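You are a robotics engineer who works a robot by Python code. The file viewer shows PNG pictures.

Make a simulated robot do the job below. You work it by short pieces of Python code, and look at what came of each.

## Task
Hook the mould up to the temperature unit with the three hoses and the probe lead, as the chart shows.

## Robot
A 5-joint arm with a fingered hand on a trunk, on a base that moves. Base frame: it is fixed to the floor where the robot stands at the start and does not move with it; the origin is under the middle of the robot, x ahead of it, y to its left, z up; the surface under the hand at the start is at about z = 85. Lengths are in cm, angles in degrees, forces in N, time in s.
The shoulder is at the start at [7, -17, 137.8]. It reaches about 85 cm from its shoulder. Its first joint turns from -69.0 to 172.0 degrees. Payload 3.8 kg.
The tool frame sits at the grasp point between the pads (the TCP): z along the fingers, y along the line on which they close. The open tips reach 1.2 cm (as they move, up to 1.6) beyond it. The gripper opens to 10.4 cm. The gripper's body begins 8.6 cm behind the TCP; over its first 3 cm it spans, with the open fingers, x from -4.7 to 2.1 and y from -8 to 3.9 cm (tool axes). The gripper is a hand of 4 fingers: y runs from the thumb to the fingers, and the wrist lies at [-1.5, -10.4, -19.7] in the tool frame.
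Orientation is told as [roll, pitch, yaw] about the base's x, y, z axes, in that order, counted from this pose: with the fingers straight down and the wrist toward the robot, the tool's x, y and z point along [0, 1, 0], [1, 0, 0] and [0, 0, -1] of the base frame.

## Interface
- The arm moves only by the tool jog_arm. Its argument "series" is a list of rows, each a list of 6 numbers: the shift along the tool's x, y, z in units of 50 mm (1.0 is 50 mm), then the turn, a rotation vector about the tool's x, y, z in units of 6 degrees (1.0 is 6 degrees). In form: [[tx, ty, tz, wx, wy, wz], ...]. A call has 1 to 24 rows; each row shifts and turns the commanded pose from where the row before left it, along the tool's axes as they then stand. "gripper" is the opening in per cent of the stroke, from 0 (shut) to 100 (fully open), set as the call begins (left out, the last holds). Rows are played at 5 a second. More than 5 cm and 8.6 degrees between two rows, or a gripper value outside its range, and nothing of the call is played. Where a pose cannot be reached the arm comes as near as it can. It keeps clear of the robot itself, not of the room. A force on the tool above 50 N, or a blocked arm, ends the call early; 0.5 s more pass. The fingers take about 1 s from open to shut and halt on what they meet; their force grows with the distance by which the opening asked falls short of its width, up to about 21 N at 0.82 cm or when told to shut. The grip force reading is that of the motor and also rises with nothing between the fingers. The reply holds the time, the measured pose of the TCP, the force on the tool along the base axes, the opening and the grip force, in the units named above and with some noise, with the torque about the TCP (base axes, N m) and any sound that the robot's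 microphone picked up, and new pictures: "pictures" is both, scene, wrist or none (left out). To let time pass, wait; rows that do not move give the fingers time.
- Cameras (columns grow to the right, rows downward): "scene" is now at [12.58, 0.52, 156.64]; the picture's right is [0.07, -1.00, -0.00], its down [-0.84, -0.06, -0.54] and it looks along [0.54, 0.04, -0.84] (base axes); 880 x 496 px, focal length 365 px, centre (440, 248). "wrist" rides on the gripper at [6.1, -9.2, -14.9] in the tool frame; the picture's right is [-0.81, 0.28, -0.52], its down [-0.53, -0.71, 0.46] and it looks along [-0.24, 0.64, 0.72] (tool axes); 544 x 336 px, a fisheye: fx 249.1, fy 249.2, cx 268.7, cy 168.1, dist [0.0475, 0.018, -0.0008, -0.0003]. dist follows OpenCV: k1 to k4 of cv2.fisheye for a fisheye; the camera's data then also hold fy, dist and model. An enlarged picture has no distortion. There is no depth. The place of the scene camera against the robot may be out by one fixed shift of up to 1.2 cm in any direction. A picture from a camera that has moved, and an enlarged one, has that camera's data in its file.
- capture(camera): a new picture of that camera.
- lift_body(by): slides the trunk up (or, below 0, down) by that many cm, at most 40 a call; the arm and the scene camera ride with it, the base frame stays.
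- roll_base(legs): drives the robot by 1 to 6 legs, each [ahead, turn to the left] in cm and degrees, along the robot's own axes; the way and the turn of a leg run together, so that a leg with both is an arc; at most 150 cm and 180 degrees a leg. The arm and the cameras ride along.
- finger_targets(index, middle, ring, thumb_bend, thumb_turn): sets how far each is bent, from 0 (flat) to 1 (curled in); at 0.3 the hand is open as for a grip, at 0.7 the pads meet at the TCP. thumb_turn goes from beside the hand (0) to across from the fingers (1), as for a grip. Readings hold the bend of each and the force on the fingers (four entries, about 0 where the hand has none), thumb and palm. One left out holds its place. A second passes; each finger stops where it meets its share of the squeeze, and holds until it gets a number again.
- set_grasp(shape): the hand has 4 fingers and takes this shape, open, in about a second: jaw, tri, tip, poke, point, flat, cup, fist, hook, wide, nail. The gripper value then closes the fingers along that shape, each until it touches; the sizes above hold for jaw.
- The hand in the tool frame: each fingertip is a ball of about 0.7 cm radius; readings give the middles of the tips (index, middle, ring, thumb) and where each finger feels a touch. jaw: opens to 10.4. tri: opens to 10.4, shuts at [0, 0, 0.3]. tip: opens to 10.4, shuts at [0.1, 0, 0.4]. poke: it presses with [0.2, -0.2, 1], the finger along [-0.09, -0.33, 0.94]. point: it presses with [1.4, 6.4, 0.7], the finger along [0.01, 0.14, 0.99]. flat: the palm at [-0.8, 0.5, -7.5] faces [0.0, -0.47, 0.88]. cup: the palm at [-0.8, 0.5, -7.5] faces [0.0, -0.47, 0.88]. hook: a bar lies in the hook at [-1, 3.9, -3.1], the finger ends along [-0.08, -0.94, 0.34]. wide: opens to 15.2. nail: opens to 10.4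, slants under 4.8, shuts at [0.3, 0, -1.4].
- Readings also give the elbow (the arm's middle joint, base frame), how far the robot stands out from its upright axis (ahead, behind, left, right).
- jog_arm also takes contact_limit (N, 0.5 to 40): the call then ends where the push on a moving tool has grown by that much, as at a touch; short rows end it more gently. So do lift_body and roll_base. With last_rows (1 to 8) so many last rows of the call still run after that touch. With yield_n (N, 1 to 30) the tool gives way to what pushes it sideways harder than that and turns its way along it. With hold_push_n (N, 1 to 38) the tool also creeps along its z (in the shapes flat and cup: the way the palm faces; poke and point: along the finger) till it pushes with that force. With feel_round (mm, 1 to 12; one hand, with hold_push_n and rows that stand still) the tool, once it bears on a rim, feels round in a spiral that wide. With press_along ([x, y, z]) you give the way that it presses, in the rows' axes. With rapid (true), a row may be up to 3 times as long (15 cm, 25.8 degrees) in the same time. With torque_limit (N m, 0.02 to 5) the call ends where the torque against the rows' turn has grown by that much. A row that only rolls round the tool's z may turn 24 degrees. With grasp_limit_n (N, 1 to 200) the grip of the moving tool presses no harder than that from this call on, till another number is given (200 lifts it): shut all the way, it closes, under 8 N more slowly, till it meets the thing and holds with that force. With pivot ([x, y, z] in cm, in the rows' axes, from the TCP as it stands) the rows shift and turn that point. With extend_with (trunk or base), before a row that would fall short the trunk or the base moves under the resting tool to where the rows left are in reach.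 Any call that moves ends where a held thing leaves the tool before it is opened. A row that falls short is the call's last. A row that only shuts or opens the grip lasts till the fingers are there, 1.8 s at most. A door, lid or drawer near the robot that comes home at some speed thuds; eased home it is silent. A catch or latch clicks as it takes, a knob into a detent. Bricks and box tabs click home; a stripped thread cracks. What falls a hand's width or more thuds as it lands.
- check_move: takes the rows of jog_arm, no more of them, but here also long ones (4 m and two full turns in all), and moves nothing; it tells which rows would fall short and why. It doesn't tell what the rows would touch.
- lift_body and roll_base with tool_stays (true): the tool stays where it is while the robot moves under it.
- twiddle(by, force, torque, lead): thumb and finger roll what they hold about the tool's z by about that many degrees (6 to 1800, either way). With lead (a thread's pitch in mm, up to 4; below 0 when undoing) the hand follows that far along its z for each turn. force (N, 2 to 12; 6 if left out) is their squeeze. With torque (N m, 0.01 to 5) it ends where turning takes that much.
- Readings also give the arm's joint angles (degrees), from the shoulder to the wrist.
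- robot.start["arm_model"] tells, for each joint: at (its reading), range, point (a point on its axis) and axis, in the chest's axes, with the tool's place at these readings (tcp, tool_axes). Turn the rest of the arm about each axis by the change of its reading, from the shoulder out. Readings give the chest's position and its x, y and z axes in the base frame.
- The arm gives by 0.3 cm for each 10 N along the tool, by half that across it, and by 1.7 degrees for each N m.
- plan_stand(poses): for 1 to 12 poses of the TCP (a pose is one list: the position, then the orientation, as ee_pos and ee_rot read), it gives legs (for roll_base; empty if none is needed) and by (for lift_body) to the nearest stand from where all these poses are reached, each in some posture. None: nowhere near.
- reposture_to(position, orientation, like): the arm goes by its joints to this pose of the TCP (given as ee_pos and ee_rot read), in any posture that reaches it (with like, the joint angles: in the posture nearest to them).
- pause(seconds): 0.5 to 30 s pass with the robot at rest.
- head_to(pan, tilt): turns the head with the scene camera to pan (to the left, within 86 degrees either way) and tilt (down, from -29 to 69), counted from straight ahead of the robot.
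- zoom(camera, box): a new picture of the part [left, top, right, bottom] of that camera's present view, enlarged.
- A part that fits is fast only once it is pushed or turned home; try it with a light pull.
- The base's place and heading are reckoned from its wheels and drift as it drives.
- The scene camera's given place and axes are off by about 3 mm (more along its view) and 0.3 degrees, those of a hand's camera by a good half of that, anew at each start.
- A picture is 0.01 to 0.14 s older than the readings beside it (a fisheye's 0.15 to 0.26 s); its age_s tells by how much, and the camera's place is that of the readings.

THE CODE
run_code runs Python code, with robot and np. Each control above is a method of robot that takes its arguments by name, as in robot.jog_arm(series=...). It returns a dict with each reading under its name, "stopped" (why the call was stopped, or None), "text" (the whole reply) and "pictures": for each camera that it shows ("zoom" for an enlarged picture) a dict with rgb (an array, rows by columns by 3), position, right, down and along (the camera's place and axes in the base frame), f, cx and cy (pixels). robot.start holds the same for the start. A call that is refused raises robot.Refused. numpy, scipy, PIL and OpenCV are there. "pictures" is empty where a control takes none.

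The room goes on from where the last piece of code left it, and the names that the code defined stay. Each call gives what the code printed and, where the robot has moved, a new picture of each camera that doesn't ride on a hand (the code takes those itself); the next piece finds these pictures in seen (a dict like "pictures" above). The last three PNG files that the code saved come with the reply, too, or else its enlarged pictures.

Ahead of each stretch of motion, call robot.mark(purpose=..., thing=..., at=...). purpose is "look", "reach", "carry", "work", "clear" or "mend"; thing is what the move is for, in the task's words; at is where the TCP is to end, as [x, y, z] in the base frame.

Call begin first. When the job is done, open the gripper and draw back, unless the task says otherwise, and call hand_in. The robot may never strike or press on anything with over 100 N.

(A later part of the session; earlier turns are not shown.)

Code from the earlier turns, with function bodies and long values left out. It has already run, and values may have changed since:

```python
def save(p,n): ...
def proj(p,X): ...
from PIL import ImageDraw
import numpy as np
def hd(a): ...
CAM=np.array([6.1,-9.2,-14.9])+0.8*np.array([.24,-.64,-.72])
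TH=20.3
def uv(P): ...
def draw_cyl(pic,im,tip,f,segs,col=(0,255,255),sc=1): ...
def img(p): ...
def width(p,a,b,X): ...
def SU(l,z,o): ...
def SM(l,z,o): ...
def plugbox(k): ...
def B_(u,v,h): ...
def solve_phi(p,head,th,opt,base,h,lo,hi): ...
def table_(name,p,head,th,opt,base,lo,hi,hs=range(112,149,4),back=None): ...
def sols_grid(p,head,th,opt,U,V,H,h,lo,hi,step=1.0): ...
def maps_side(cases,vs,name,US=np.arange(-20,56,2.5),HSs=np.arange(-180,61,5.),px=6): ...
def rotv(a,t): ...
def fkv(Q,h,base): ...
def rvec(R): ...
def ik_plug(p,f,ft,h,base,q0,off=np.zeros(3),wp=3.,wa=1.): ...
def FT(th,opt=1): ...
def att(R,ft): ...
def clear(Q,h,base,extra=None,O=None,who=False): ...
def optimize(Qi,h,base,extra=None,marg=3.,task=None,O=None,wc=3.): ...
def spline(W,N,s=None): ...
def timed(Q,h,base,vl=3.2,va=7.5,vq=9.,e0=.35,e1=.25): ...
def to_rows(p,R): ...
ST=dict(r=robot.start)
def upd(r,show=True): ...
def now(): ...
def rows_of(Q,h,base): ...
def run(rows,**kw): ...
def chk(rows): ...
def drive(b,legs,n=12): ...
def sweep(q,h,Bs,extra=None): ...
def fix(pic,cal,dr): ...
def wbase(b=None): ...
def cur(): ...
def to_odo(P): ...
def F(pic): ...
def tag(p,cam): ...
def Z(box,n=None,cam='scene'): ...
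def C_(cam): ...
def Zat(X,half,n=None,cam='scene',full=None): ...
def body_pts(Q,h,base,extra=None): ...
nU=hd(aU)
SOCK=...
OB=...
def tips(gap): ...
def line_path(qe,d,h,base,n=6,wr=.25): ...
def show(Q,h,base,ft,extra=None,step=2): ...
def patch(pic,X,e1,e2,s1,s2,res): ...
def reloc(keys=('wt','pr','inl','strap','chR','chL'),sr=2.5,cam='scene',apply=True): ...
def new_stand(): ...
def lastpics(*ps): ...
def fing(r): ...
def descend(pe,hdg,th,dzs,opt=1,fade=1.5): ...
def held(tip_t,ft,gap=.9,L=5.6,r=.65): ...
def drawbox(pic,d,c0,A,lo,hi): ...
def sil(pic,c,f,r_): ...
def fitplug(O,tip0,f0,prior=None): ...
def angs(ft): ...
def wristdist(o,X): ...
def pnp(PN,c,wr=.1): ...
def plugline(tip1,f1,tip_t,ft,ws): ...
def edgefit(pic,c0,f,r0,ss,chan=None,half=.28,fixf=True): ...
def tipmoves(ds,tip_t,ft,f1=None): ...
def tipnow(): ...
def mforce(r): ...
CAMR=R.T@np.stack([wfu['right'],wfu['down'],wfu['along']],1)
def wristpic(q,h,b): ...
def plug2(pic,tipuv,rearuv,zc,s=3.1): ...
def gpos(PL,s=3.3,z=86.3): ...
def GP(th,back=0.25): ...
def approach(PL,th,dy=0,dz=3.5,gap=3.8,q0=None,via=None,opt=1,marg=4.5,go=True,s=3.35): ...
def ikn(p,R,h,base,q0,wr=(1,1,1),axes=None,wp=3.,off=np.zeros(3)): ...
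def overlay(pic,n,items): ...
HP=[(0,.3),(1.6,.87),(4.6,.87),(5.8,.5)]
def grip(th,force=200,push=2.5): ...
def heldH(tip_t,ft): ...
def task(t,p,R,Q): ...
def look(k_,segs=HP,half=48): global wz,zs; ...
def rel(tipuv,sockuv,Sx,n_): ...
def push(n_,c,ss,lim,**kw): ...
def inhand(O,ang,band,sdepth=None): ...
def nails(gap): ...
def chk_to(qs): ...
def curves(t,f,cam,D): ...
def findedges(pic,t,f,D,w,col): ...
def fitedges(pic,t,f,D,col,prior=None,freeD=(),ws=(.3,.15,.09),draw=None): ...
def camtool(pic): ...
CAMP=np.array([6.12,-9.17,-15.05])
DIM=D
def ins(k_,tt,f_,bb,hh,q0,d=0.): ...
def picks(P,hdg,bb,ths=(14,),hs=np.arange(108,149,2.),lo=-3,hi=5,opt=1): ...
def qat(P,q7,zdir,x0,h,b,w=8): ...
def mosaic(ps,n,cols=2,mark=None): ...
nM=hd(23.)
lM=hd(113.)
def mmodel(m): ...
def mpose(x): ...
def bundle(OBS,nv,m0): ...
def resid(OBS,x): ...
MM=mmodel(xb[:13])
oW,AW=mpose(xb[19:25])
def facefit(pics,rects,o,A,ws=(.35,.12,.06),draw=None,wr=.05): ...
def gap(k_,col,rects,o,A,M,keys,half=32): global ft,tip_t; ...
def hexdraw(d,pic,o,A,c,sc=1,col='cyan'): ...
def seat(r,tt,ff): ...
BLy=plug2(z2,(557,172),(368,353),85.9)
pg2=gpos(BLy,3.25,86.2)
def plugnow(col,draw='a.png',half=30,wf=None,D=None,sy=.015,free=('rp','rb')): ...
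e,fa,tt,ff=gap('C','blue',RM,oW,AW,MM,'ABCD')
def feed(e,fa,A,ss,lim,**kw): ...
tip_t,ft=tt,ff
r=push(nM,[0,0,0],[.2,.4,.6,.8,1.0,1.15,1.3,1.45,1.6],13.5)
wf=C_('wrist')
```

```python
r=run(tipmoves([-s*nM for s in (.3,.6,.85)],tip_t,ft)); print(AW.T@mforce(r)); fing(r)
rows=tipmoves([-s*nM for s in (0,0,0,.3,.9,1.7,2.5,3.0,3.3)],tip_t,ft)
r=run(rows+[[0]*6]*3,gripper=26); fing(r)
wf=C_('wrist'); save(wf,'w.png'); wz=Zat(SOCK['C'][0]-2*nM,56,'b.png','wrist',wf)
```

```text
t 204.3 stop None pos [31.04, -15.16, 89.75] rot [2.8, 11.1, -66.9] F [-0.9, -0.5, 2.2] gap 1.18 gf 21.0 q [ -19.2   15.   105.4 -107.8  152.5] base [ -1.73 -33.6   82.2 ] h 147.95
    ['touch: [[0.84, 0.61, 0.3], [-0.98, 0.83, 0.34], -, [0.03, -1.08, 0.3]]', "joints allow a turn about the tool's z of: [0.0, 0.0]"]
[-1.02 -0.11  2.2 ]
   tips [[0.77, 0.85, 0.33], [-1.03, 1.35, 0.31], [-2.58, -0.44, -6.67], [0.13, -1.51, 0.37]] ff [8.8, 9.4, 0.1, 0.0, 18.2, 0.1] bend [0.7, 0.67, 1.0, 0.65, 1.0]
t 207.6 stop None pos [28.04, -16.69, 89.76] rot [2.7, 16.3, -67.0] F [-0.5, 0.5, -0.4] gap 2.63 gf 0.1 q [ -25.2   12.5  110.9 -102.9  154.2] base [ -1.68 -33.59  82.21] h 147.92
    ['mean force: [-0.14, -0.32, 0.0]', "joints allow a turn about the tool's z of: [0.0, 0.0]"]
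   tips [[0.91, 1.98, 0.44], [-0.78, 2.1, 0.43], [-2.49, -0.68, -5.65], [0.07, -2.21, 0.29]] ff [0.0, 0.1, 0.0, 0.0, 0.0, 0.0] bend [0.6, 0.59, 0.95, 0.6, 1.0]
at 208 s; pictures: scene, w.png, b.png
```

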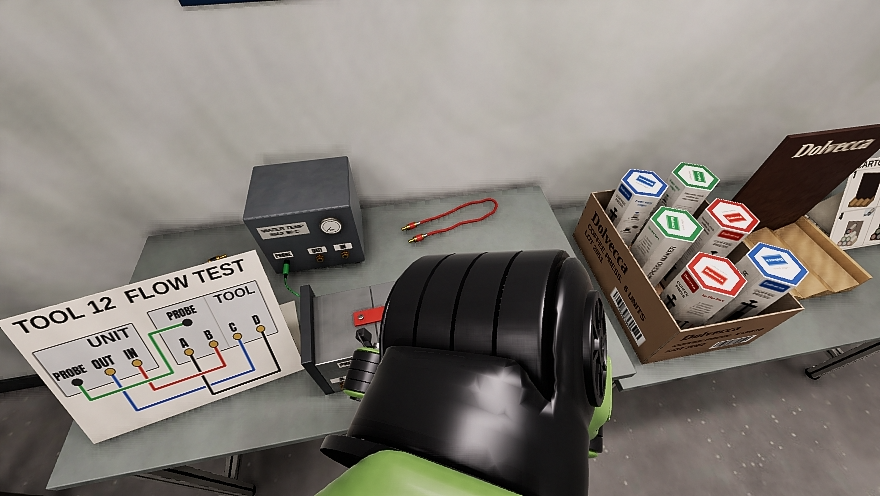

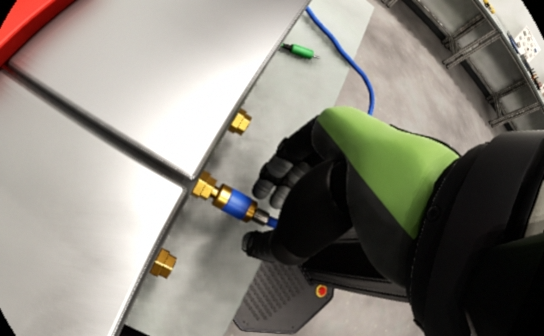

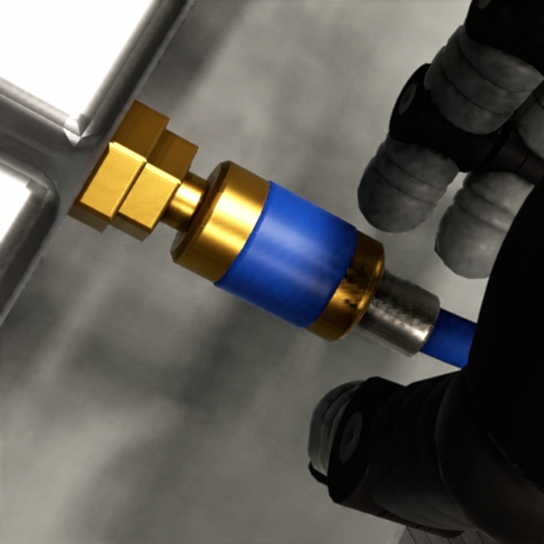

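```python
def plugin(k_,o,A,M,col,depth,wf,draw='a.png'):
    """pose of a plug that sticks in a socket, in the tool frame"""
    z=Zat(o+A@(M[k_]+[depth-2.9,0,0]),44,None,'wrist',wf); p,R=camtool(z); n_=A[:,0]
    t,f,_=fitedges(z,o+A@(M[k_]+[depth,0,0]),n_,DIM,col,ws=(.5,.3,.15,.09),prior=lambda t,f:[(t-o-A@M[k_])[2]/.1,f[2]/.03],draw=draw)
    print('  tip in tool',R.T@(t-p),angs(R.T@f),'tip-socket',A.T@(t-o)-M[k_],'dir',A.T@f); return R.T@(t-p),R.T@f
tt,ff=plugin('C',oW,AW,MM,'blue',1.05,wf)
r=upd(robot.finger_targets(middle=.52,thumb_turn=.9)); fing(r)
wf=C_('wrist'); wz=Zat(SOCK['C'][0]-3*nM,56,'b.png','wrist',wf)
```

```text
edges {'sil': 18, 'band': 52, 'tip': 0} med res 0.004 cm sd depth 0.051
  tip in tool [ 5.35 -0.13  0.61] [ 2.4 -0.7] tip-socket [ 1.19 -0.14 -0.19] dir [ 1.   -0.01  0.01]
t 209.2 stop None pos [27.99, -16.72, 89.76] rot [2.7, 16.3, -67.1] F [-0.1, -0.1, 0.8] gap 2.87 gf 0.1 q [ -25.2   12.5  111.  -102.9  154.2] base [ -1.68 -33.6   82.21] h 147.92
    ['mean force: [0.19, -0.04, 0.06]']
   tips [[0.91, 1.98, 0.44], [-1.1, 3.06, 0.44], [-2.49, -0.68, -5.65], [1.28, -2.34, 0.3]] ff [0.0, 0.0, 0.0, 0.0, 0.0, 0.0] bend [0.6, 0.52, 0.95, 0.6, 0.93]
at 209 s; pictures: scene, a.png, b.png
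```

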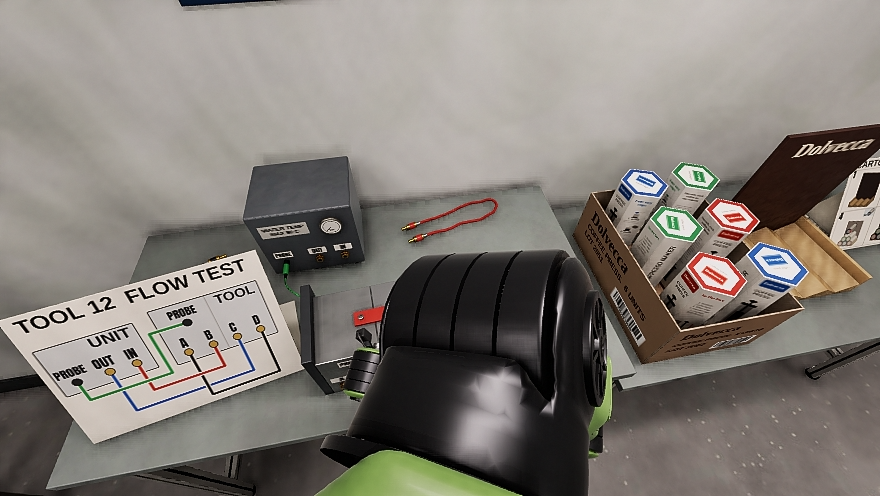

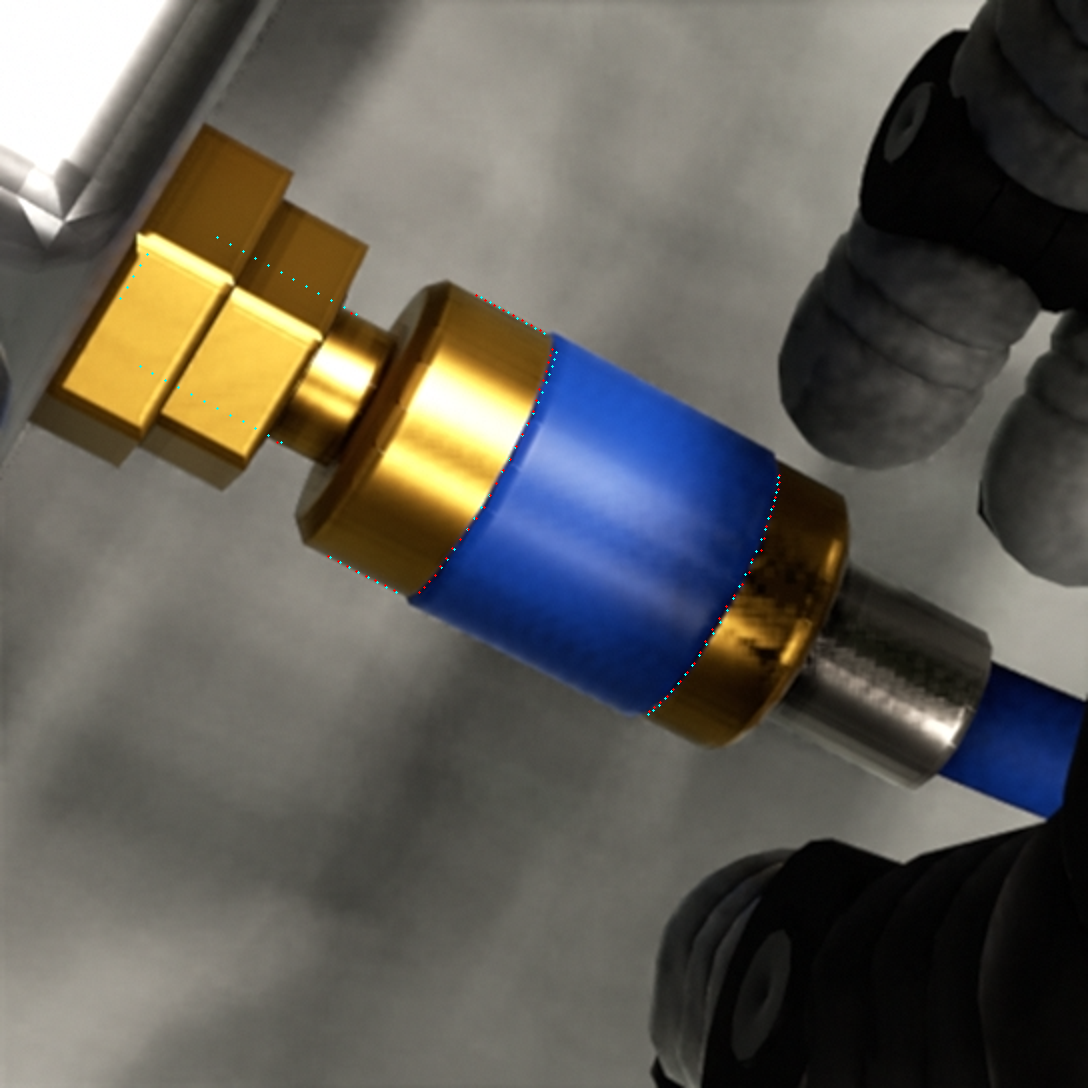

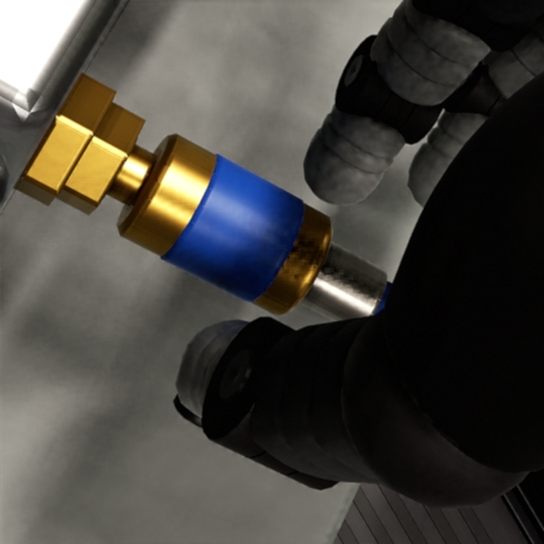

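```python
tip_t,ft=np.array([.85,0,.38]),ff.copy(); q,h,b=cur(); p,R,_=fkv(q,h,b)
d=R@((tt-5.25*ff)-tip_t); print(AW.T@d)
r=run(tipmoves([d*.5,d],tip_t,ft))
r=upd(robot.finger_targets(index=.78,thumb_bend=.78,thumb_turn=.94)); fing(r)
wf=C_('wrist'); wz=Zat(SOCK['C'][0]-3*nM,56,'b.png','wrist',wf)
```

```text
[-0.74  0.1  -0.02]
t 210.0 stop None pos [27.22, -16.77, 89.63] rot [2.7, 17.7, -67.2] F [0.4, -0.2, -0.9] gap 2.87 gf 0.1 q [ -26.6   11.8  112.  -101.4  154.5] base [ -1.7  -33.62  82.21] h 147.92
    ["joints allow a turn about the tool's z of: [0.0, 0.0]"]
t 211.1 stop None pos [27.28, -16.56, 89.65] rot [2.8, 17.9, -67.0] F [-1.8, 4.1, 2.2] gap 0.57 gf 10.0 q [ -26.4   11.8  112.1 -101.4  154.3] base [ -1.68 -33.52  82.22] h 147.97
    ['mean force: [-0.84, 1.74, 0.56]', 'touch: [[0.65, 0.96, 0.32], -, -, [0.87, -0.16, 0.32]]']
   tips [[0.58, 1.37, 0.23], [-1.1, 3.06, 0.44], [-2.49, -0.68, -5.65], [0.67, -0.78, 0.42]] ff [7.9, 0.0, 0.0, 0.0, 12.2, 0.0] bend [0.66, 0.52, 0.95, 0.71, 0.99]
at 211 s; pictures: scene, b.png
```

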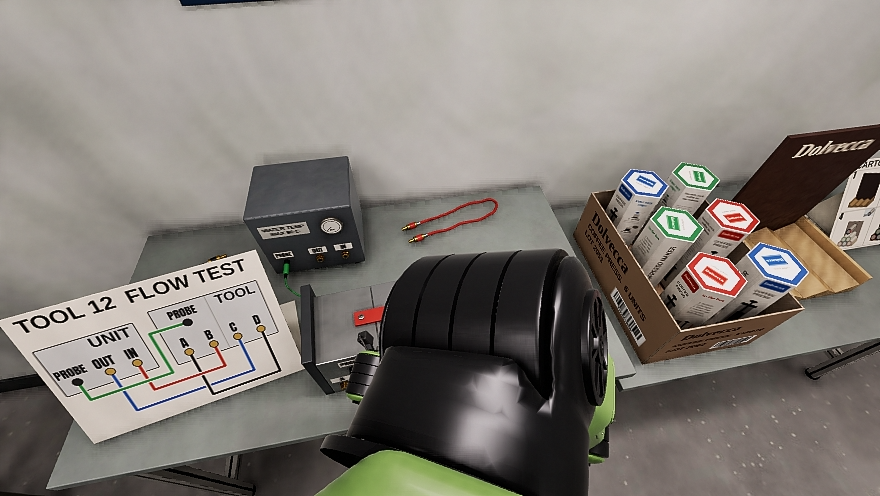

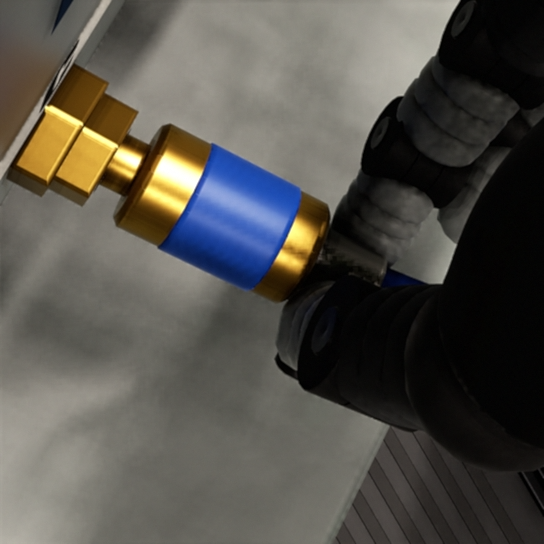

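```python
q,h,b=cur(); p,R,_=fkv(q,h,b); d=-.36*R[:,1]
r=run(tipmoves([d*.6+.05*nM,d+.15*nM],tip_t,ft)+[[0]*6]*3); fing(r); print(AW.T@mforce(r))
wf=C_('wrist'); wz=Zat(SOCK['C'][0]-3*nM,56,'b.png','wrist',wf)
```

```text
t 212.2 stop None pos [27.14, -16.21, 89.83] rot [2.6, 17.8, -67.1] F [-3.5, 0.6, -0.6] gap 0.57 gf 9.7 q [ -25.9   11.7  112.  -102.   154.1] base [ -1.76 -33.52  82.2 ] h 147.95
    ['mean force: [-2.02, 0.37, -0.43]', 'touch: [[0.56, 1.13, 0.3], -, -, [0.79, -0.04, 0.14]]', "joints allow a turn about the tool's z of: [0.0, 0.0]"]
   tips [[0.6, 1.51, 0.29], [-1.1, 3.06, 0.44], [-2.49, -0.68, -5.65], [0.62, -0.5, 0.23]] ff [9.6, 0.1, 0.1, 0.0, 10.3, 0.0] bend [0.64, 0.52, 0.95, 0.72, 0.99]
[-1.72  1.13 -0.43]
at 212 s; pictures: scene, b.png
```

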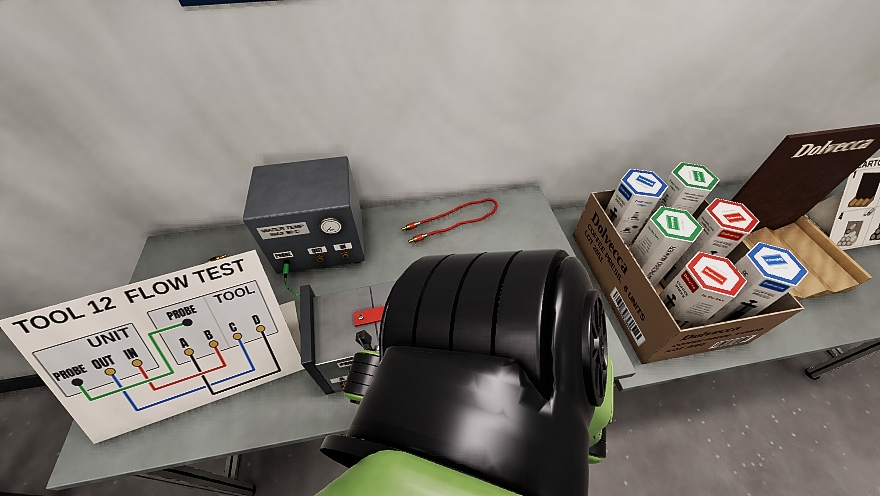

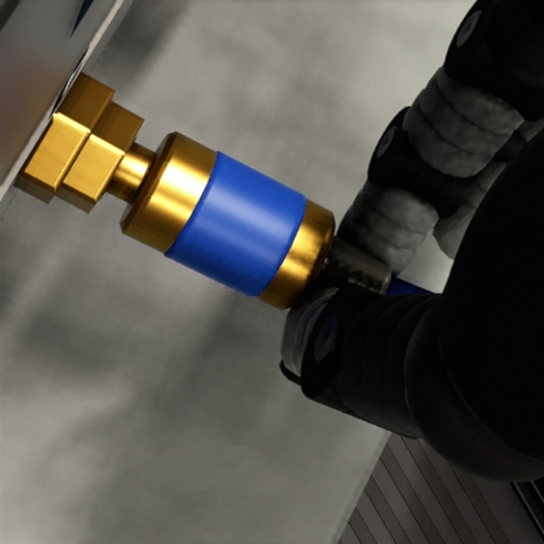

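```python
tip_t=np.array([.6,.5,.27])
r=push(nM,[0,0,0],[.25,.5,.75,1.0,1.2,1.4,1.6,1.8,2.0,2.2],24); fing(r)
wf=C_('wrist'); wz=Zat(SOCK['C'][0]-2.5*nM,56,'b.png','wrist',wf)
```

```text
t 214.7 stop stopped in row 10: the force on the tool changed by as much as was asked; the commanded pose now lies on the row's line, as far along as the tool got pos [27.78, -16.16, 89.88] rot [1.9, 14.8, -67.7] F [-13.2, -0.8, -0.5] gap 0.55 gf 15.9 q [ -23.2   12.2  109.7 -105.3  153.6] base [ -2.04 -33.64  82.21] h 147.89
    ['touch: [[0.52, 1.21, 0.33], -, -, [0.76, -0.05, 0.23]]', "joints allow a turn about the tool's z of: [0.0, 0.0]", "stopped in row 10: the force on the tool changed by as much as was asked; the commanded pose now lies on the row's line, as far along as the tool got"]
moved 0.54 -0.04 -0.12 F along/left/up -12.5 4.4 -0.5 [11.2, 0.0, 0.0, 0.0, 21.4, 0.1]
   tips [[0.6, 1.53, 0.28], [-1.1, 3.06, 0.44], [-2.49, -0.68, -5.65], [0.48, -0.51, 0.26]] ff [11.2, 0.0, 0.0, 0.0, 21.4, 0.1] bend [0.64, 0.52, 0.95, 0.74, 0.99]
at 215 s; pictures: scene, b.png
```

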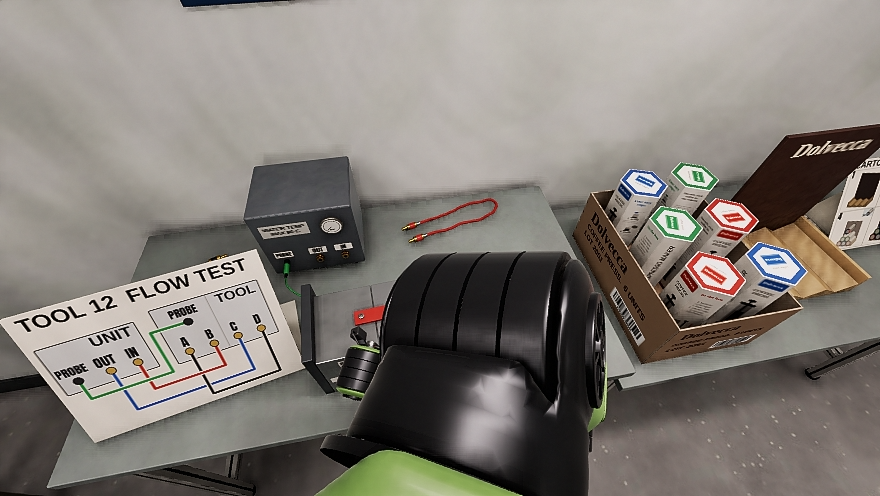

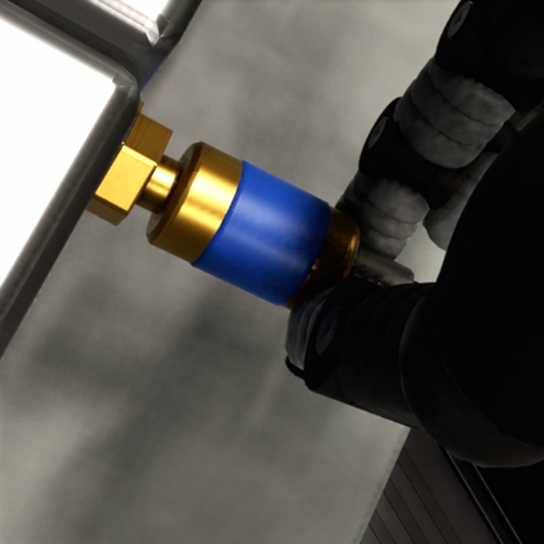

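```python
zs=Zat(SOCK['UP'][0]-1*nU,12,'a.png'); wz=Zat(SOCK['C'][0]-.5*nM,26,'b.png','wrist',wf)
tt,ff=plugin('C',oW,AW,MM,'blue',1.15,wf,draw='c.png'); print(ST['r']['text'])
```

```text
edges {'sil': 18, 'band': 52, 'tip': 0} med res 0.005 cm sd depth 0.049
  tip in tool [5.38 0.3  0.49] [ 2.  -3.8] tip-socket [ 1.21 -0.08  0.05] dir [1.   0.04 0.01]
time_s: 214.7
ee_pos: [27.78, -16.16, 89.88]
ee_rot: [1.9, 14.8, -67.7]
force: [-13.2, -0.8, -0.5]
torque: [0.01, 0.01, -0.01]
finger_gap: 0.55
gripper_force: 15.9
shape: fingers
bend: [0.64, 0.52, 0.95, 0.74, 0.99]
finger forces: [11.2, 0.0, 0.0, 0.0, 21.4, 0.1]
fingertips: [[0.6, 1.53, 0.28], [-1.1, 3.06, 0.44], [-2.49, -0.68, -5.65], [0.48, -0.51, 0.26]]
touch: [[0.52, 1.21, 0.33], -, -, [0.76, -0.05, 0.23]]
joint angles: [-23.2, 12.2, 0.0, 109.7, 0.0, -105.3, 153.6]
elbow: [21.89, -40.13, 116.19]
joints allow a turn about the tool's z of: [0.0, 0.0]
trunk travel left (down, up): [-93.2, 0.8]
robot x, y, heading: [-1.68, -33.75, 82.2]
stands out: [31.2, 27.2, 30.9, 31.5]
chest position: [-2.04, -33.64, 147.89]
chest axes: [[0.1355, 0.9908, 0.0008], [-0.9908, 0.1355, -0.0027], [-0.0028, -0.0004, 1.0]]
head pan, tilt: [-72.1, 52.0]
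stopped in row 10: the force on the tool changed by as much as was asked; the commanded pose now lies on the row's line, as far along as the tool got
at 215 s; pictures: a.png, b.png, c.png
```

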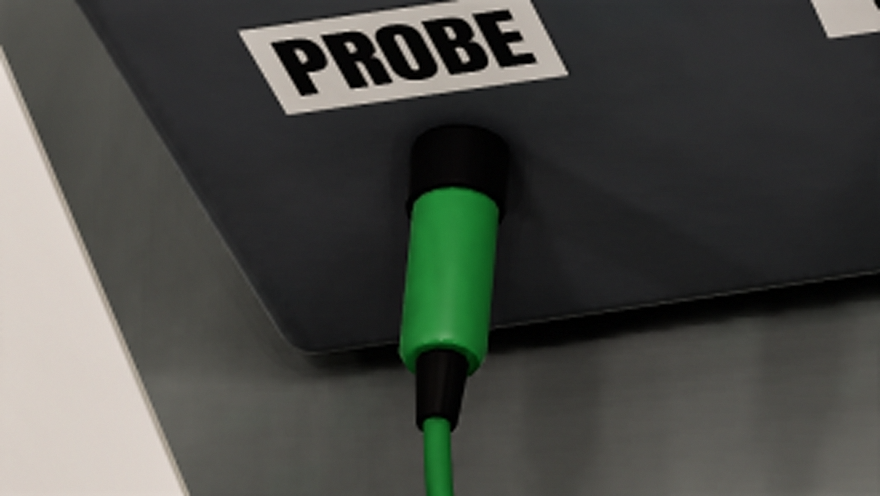

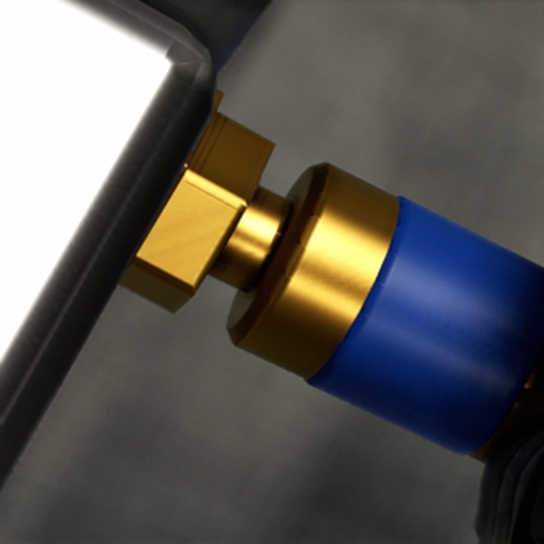

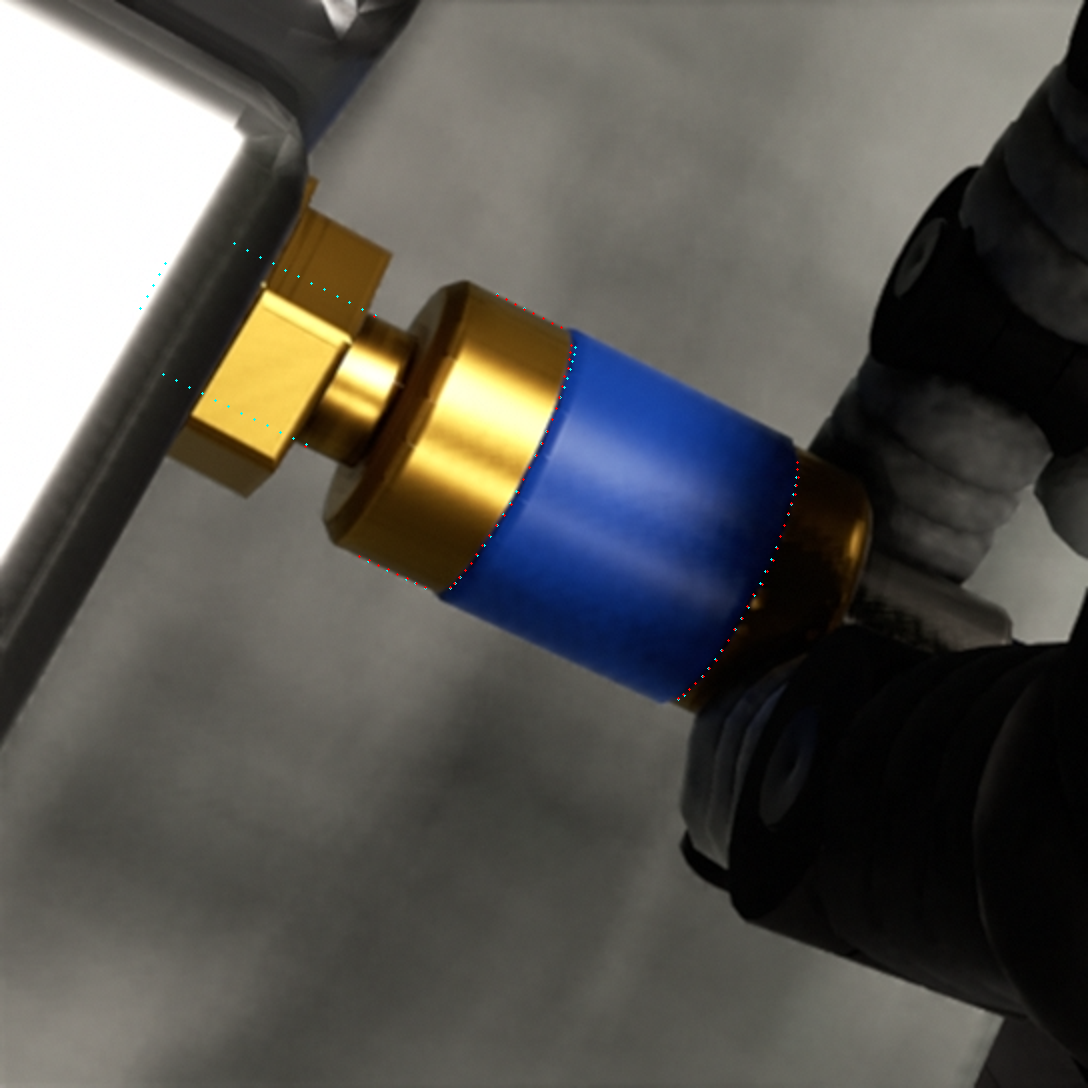

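```python
r=push(nM,.4*lM+[0,0,.03],[.1,.3,.55,.8,1.05,1.3,1.5,1.7,1.9,2.1],22); fing(r)
wf=C_('wrist'); wz=Zat(SOCK['C'][0]-2.5*nM,56,'b.png','wrist',wf)
```

```text
t 217.1 stop stopped in row 10: the force on the tool changed by as much as was asked; the commanded pose now lies on the row's line, as far along as the tool got pos [28.09, -15.77, 89.84] rot [1.0, 12.5, -68.2] F [-16.3, -3.2, 2.2] gap 0.54 gf 18.6 q [ -20.8   12.3  107.7 -108.1  153. ] base [ -2.19 -33.68  82.21] h 147.9
    ['touch: [[0.7, 1.37, 0.3], -, -, [0.7, 0.01, 0.28]]', "joints allow a turn about the tool's z of: [0.0, 0.0]", 'heard: snap', "stopped in row 10: the force on the tool changed by as much as was asked; the commanded pose now lies on the row's line, as far along as the tool got"]
moved 0.36 0.21 0.02 F along/left/up -16.3 3.4 2.2 [11.8, 0.1, 0.1, 0.0, 24.4, 0.0]
   tips [[0.57, 1.56, 0.39], [-1.1, 3.06, 0.44], [-2.49, -0.68, -5.65], [0.55, -0.35, 0.18]] ff [11.8, 0.1, 0.1, 0.0, 24.4, 0.0] bend [0.64, 0.52, 0.95, 0.74, 0.99]
at 217 s; pictures: scene, b.png
```

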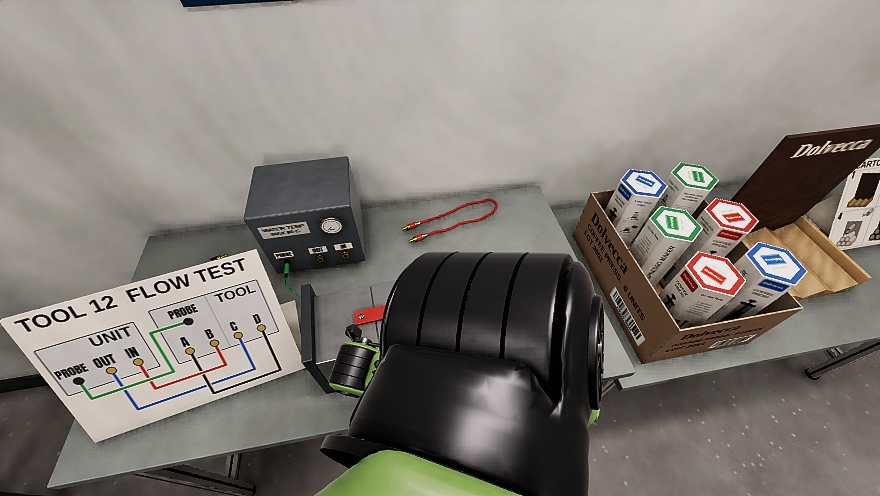

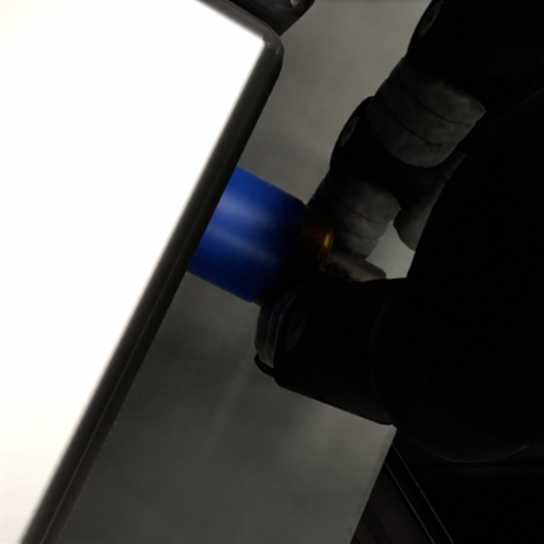

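```python
r=run(tipmoves([-s*nM-.15*lM*min(1,s) for s in (.4,.8,1.2,1.5,1.75,1.9)],tip_t,ft)+[[0]*6]*3); fing(r); print(AW.T@mforce(r))
wf=C_('wrist'); wz=Zat(SOCK['C'][0]-2*nM,50,'b.png','wrist',wf)
```

```text
t 219.1 stop None pos [27.31, -16.21, 89.78] rot [1.4, 15.7, -67.8] F [1.2, 5.1, 0.2] gap 0.45 gf 6.7 q [ -24.    11.5  110.6 -104.8  153.6] base [ -1.6  -33.54  82.21] h 147.99
    ['mean force: [-1.96, 4.56, 0.85]', 'touch: [-, -, -, [1.54, -0.11, 0.25]]', "joints allow a turn about the tool's z of: [0.0, 0.0]"]
   tips [[0.54, 1.39, 0.32], [-1.1, 3.06, 0.44], [-2.49, -0.68, -5.65], [1.33, -0.34, 0.17]] ff [0.2, 0.0, 0.0, 0.1, 13.6, 0.0] bend [0.66, 0.52, 0.95, 0.73, 0.96]
[-0.03  4.96  0.85]
at 219 s; pictures: scene, b.png
```

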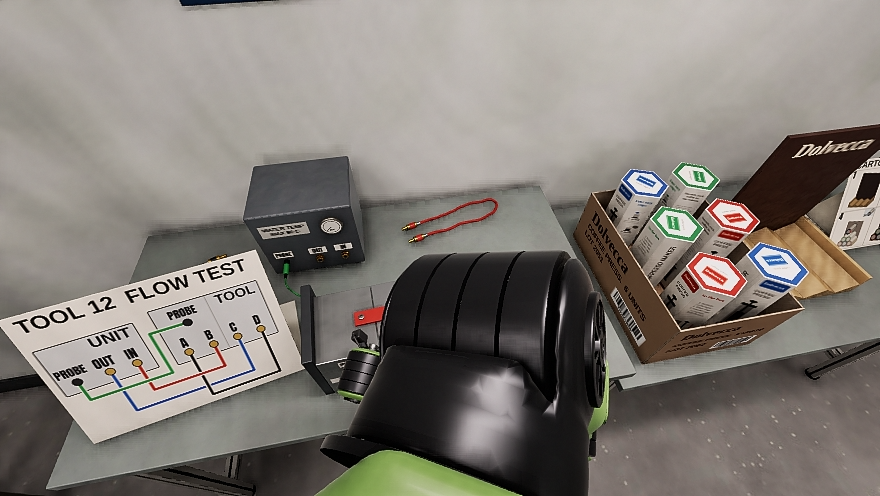

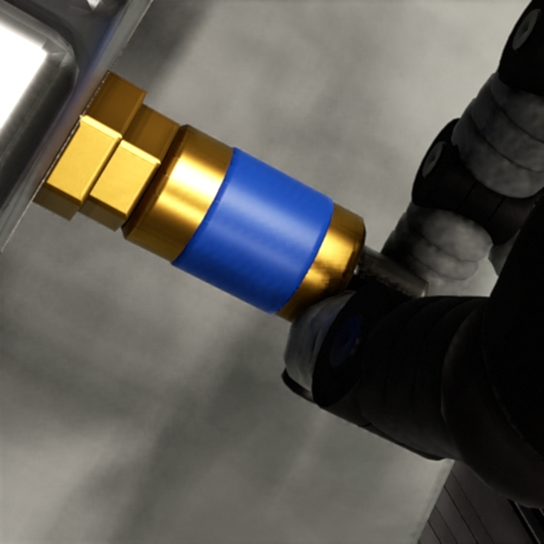

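```python
q,h,b=cur(); p,R,_=fkv(q,h,b); sf=C_('scene'); zc1=Zat(p+R@CAM,22,None,'scene',sf); pc1=camtool(C_('wrist'))
def drawcam(pic,pr,lo,hi,n):
    p,R=pr; o=p+R@CAMP; A=R@CAMR; im=img(pic); d=ImageDraw.Draw(im)
    C=np.array([[x,y,z] for x in (lo[0],hi[0]) for y in (lo[1],hi[1]) for z in (lo[2],hi[2])]); U_=proj(F(pic),o+C@A.T)
    for i in range(8):
        for j in (1,2,4):
            if not i&j: d.line([tuple(U_[i]),tuple(U_[i|j])],fill='cyan')
    for X,c in ((CAMP,'red'),(np.array([3,-8,-15.5]),'yellow')): u,v=proj(F(pic),p+R@X)[0]; d.ellipse([u-3,v-3,u+3,v+3],fill=c)
    im.save(n)
drawcam(zc1,pc1,(-1.2,-1.2,-1.8),(1.2,1.2,.2),'a.png')
th=10; t2=np.array([0,0,.25])+3.3*FT(8)
for s_,tn in [(2,-28),(2,-33),(4,-28),(4,-33),(6,-28),(6,-33)]:
    bb=drive(b,[[s_,tn]])[-1]; print(s_,tn,uv(bb).round(1),round(bb[2]-TH),[(hh,round(x['phi']),x['q'].round(0).astype(int).tolist()) for hh in (136,140,144,148) for x in solve_phi(pg2,BLy[1],th,1,bb,hh,-10,6) if x['marg']>2])
    for t3 in (10,15):
        b3=drive(bb,[[0,t3]])[-1]; print('      OUT after',t3,[(hh,round(x[1]),x[0].round(0).astype(int).tolist(),round(float(clear(x[0],hh,b3)),1)) for hh in (140,144,148) for x in [ins('OUT',t2,FT(8),b3,hh,[30,10,50,-80,140],1.2)] if x[2]<.05])
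```

```text
2 -28 [-12.3 -29.4] 33 [(140, -9, [1, 37, 70, -103, 139]), (144, -6, [3, 35, 61, -94, 140]), (148, -2, [6, 32, 51, -84, 140])]
      OUT after 10 [(140, 32, [45, 12, 39, -83, 130], 0.4), (144, 33, [51, 11, 19, -68, 129], 0.4)]
      OUT after 15 [(140, 27, [43, 16, 42, -87, 131], 0.4), (144, 29, [46, 16, 27, -74, 131], 0.4)]
2 -33 [-12.3 -29.4] 28 [(136, -6, [4, 37, 79, -110, 135]), (140, -3, [4, 35, 73, -101, 136]), (144, 0, [5, 32, 64, -92, 137]), (148, 3, [8, 30, 54, -82, 137])]
      OUT after 10 [(140, 35, [48, 7, 34, -78, 128], 0.3)]
      OUT after 15 [(140, 32, [45, 12, 39, -83, 130], 0.4), (144, 33, [50, 11, 20, -68, 129], 0.4)]
4 -28 [-11.  -27.9] 33 [(144, -8, [0, 35, 63, -95, 140]), (148, -4, [3, 33, 53, -84, 141])]
      OUT after 10 [(140, 30, [40, 12, 49, -88, 130], 0.4), (144, 31, [42, 12, 36, -77, 130], 0.4)]
      OUT after 15 [(140, 26, [38, 17, 50, -92, 132], 0.3), (144, 27, [40, 16, 39, -81, 132], 0.4), (148, 29, [46, 15, 18, -65, 132], 0.4)]
4 -33 [-10.8 -28.1] 28 [(136, -8, [1, 38, 81, -110, 135]), (140, -5, [1, 35, 74, -102, 137]), (144, -2, [3, 33, 66, -93, 137]), (148, 1, [5, 31, 56, -83, 138])]
      OUT after 10 [(140, 34, [42, 8, 46, -84, 128], 0.3), (144, 35, [45, 7, 32, -73, 128], 0.3)]
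      OUT after 15 [(140, 30, [40, 12, 49, -88, 130], 0.4), (144, 31, [42, 12, 37, -77, 130], 0.4)]
6 -28 [ -9.6 -26.5] 33 [(144, -10, [-2, 36, 64, -95, 141]), (148, -6, [1, 34, 54, -85, 141])]
      OUT after 10 [(140, 29, [36, 13, 56, -92, 130], 0.4), (144, 30, [37, 12, 46, -83, 131], 0.4), (148, 31, [40, 12, 31, -70, 130], 0.4)]
      OUT after 15 [(140, 24, [34, 17, 58, -96, 132], 0.3), (144, 25, [35, 16, 48, -86, 133], 0.3), (148, 27, [38, 15, 35, -75, 133], 0.3)]
6 -33 [ -9.4 -26.7] 28 [(140, -7, [-1, 36, 76, -103, 137]), (144, -4, [0, 34, 67, -94, 138]), (148, 0, [2, 32, 58, -83, 138])]
      OUT after 10 [(140, 34, [37, 8, 54, -88, 128], 0.4), (144, 34, [39, 8, 44, -79, 128], 0.4), (148, 35, [44, 7, 25, -65, 128], 0.3)]
      OUT after 15 [(140, 29, [35, 13, 57, -92, 131], 0.4), (144, 30, [36, 12, 47, -83, 131], 0.4), (148, 31, [40, 11, 32, -71, 131], 0.4)]
at 219 s; pictures: a.png
```

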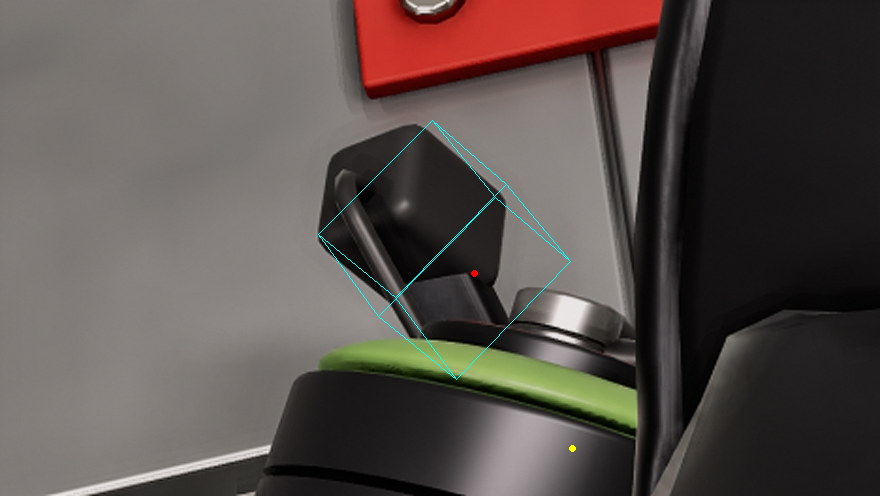

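```python
OB['pC']=plugbox('C'); q,h,b=cur(); p,R,_=fkv(q,h,b)
q1_=ikn(p+[0,0,3.2]-.3*nM,R,h,b,q,wr=(.25,)*3); q2_=ikn(p-1*nM-3*lM+[0,0,9],R,h,b,q1_,wr=(.1,)*3); q2_[4]-=6
Qp=timed(spline([q,q1_,q2_],14),h,b,vl=2.5,e0=.25); show(Qp,h,b,FT(4),tips(3.2),1)
sw=sweep(q2_,h,drive(b,[[5,-34]]),tips(3.2)); print(sw.round(1)); assert sw.min()>2
robot.mark(purpose='clear',thing='blue hose',at=to_odo(fkv(q2_,h,b)[0]))
r=run([[0]*6]*3+rows_of(Qp,h,b),gripper=31); fing(r)
wf=C_('wrist'); save(wf,'w.png')
robot.mark(purpose='reach',thing='blue hose',at=to_odo(pg2))
r=upd(robot.roll_base(legs=[[5,-32.5]])); new_stand(); r=upd(robot.head_to(pan=-40,tilt=55)); reloc(sr=3.5); q,h,b=cur(); print(b,uv(b),b[2]-TH)
wf=C_('wrist'); save(wf,'w2.png')
```

```text
0 [ -24.   12.  111. -105.  154.] [ 27.2 -16.8  89.9] [21.9 -2.5 15.7] 0.3
1 [ -24.   12.  112. -107.  154.] [ 27.1 -16.7  90.7] [21.8 -2.4 15.6] 0.2
2 [ -24.   12.  115. -109.  154.] [ 26.9 -16.8  92.1] [21.8 -2.3 15.5] 0.5
3 [ -26.   12.  120. -112.  154.] [ 26.9 -17.3  94.1] [22.6 -1.7 15.6] 2.4
4 [ -28.   14.  125. -113.  153.] [ 27.  -18.1  95.8] [24.5 -0.7 16.2] 4.3
5 [ -31.   15.  129. -113.  152.] [ 27.  -19.   97.1] [26.5  0.1 16.8] 5.3
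6 [ -33.   16.  132. -113.  152.] [ 27.  -19.6  98.1] [28.2  0.8 17.3] 5.5
7 [ -34.   16.  134. -113.  152.] [ 27.  -20.   98.8] [29.3  1.2 17.6] 5.6
{'table': (3.0, (0, 17)), 'mould': (4.1, (0, 9)), 'strap': (6.0, (0, 5)), 'plateR': (5.8, (6, 7)), 'sB': (4.6, (0, 18)), 'sC': (3.4, (0, 16)), 'sD': (3.2, (0, 11)), 'sMP': (5.4, (1, 20)), 'pC': (0.2, (1, 16))}
[5.6 5.5 5.5 5.6 5.7 5.8 5.9 5.7 5.7 5.8 6.1 6.6 7.4]
t 222.2 stop None pos [26.93, -19.74, 98.84] rot [4.8, 17.5, -59.7] F [-0.2, -0.3, 0.3] gap 3.28 gf 0.2 q [ -34.8   16.1  133.9 -113.1  151.8] base [ -1.73 -33.57  82.21] h 147.9
    ["joints allow a turn about the tool's z of: [0.0, 0.0]"]
   tips [[0.89, 2.34, 0.42], [-0.91, 2.32, 0.43], [-2.49, -0.68, -5.65], [-0.02, -2.39, 0.22]] ff [0.0, 0.0, 0.0, 0.0, 0.1, 0.1] bend [0.57, 0.57, 0.95, 0.57, 1.0]
t 224.2 stop None pos [32.0, -32.9, 98.62] rot [4.8, 17.5, -92.5] F [0.1, 0.1, 0.1] gap 3.28 gf 0.1 q [ -34.7   16.1  133.7 -113.   151.7] base [  0.31 -29.05  49.45] h 147.92
t 225.6 stop None pos [32.0, -32.9, 98.62] rot [4.8, 17.5, -92.4] F [0.3, -0.2, 0.4] gap 3.28 gf 0.0 q [ -34.7   16.1  133.7 -113.1  151.7] base [  0.31 -29.08  49.49] h 147.92
   wt 0.92 1.06 -0.26;   pr 0.96 1.06 -0.34;   inl 0.98 0.98 -0.1;   strap 0.88 0.66 0.06;   chR 0.97 0.9 -0.14;   chL 0.96 1.1 -0.42;
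 drift [-0.43  0.01 -0.38] res 0.06 6
[ -0.12 -29.07  49.11] [-10.19 -27.23] 28.81112007445476
at 226 s; pictures: scene, w.png, w2.png
```

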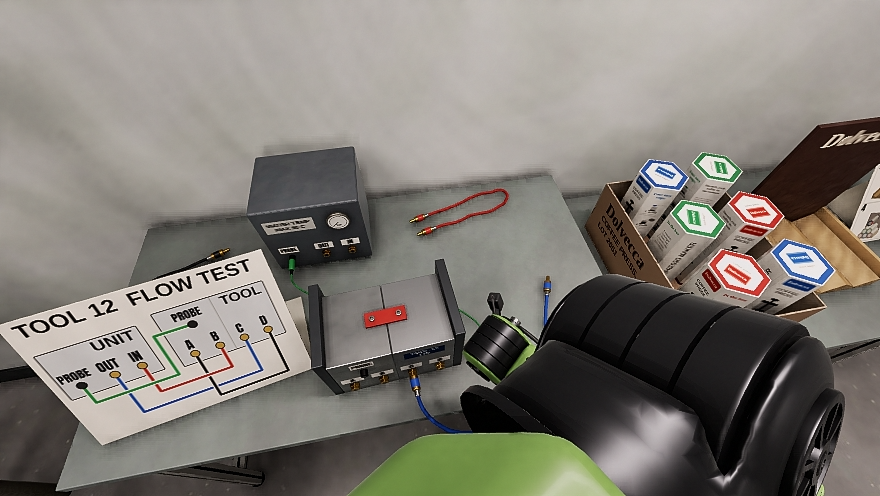

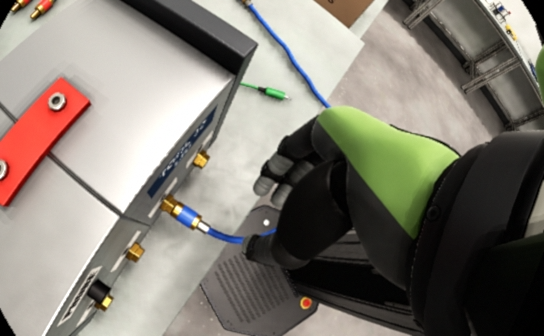

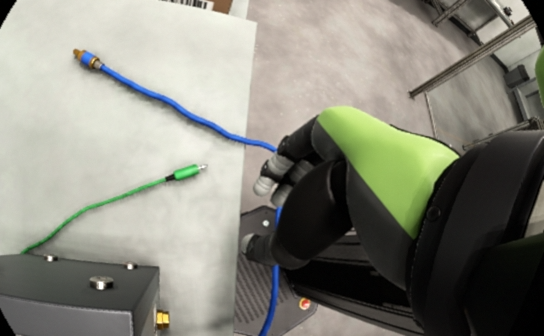

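```python
sf=C_('scene'); z2=Zat(BLy[0]-2.9*hd(BLy[1]),16,'a.png','scene',sf)
t,f,_=fitedges(z2,BLy[0],hd(BLy[1]),DIM,'blue',ws=(.8,.4,.2,.1),prior=lambda t,f:[(t[2]-85.8)/.002,f[2]/.001]); print(t,np.degrees(np.arctan2(f[1],f[0])))
overlay(z2,'a.png',[(t,f,HP,'cyan')])
zw=Zat(t-2.9*f,30,None,'wrist',wf); overlay(zw,'b.png',[(t,f,HP,'cyan')])
q,h,b=cur()
for hh in (138,141,144,148): print(hh,[(round(x['phi'],1),x['q'].round(0)) for x in solve_phi(t-3.25*f+[0,0,.3],np.degrees(np.arctan2(f[1],f[0])),10,1,b,hh,-15,15)])
```

```text
edges {'sil': 31, 'band': 51, 'tip': 0} med res 0.006 cm sd depth 0.006
[ 63.2  -43.95  85.8 ] -2.8579104217638807
138 [(np.float64(-9.0), array([  -3.,   38.,   79., -106.,  136.]))]
141 [(np.float64(-6.6), array([ -2.,  36.,  74., -99., 137.]))]
144 [(np.float64(-4.1), array([ -1.,  35.,  67., -92., 137.]))]
148 [(np.float64(-0.7), array([  2.,  32.,  57., -82., 137.]))]
at 226 s; pictures: a.png, b.png
```

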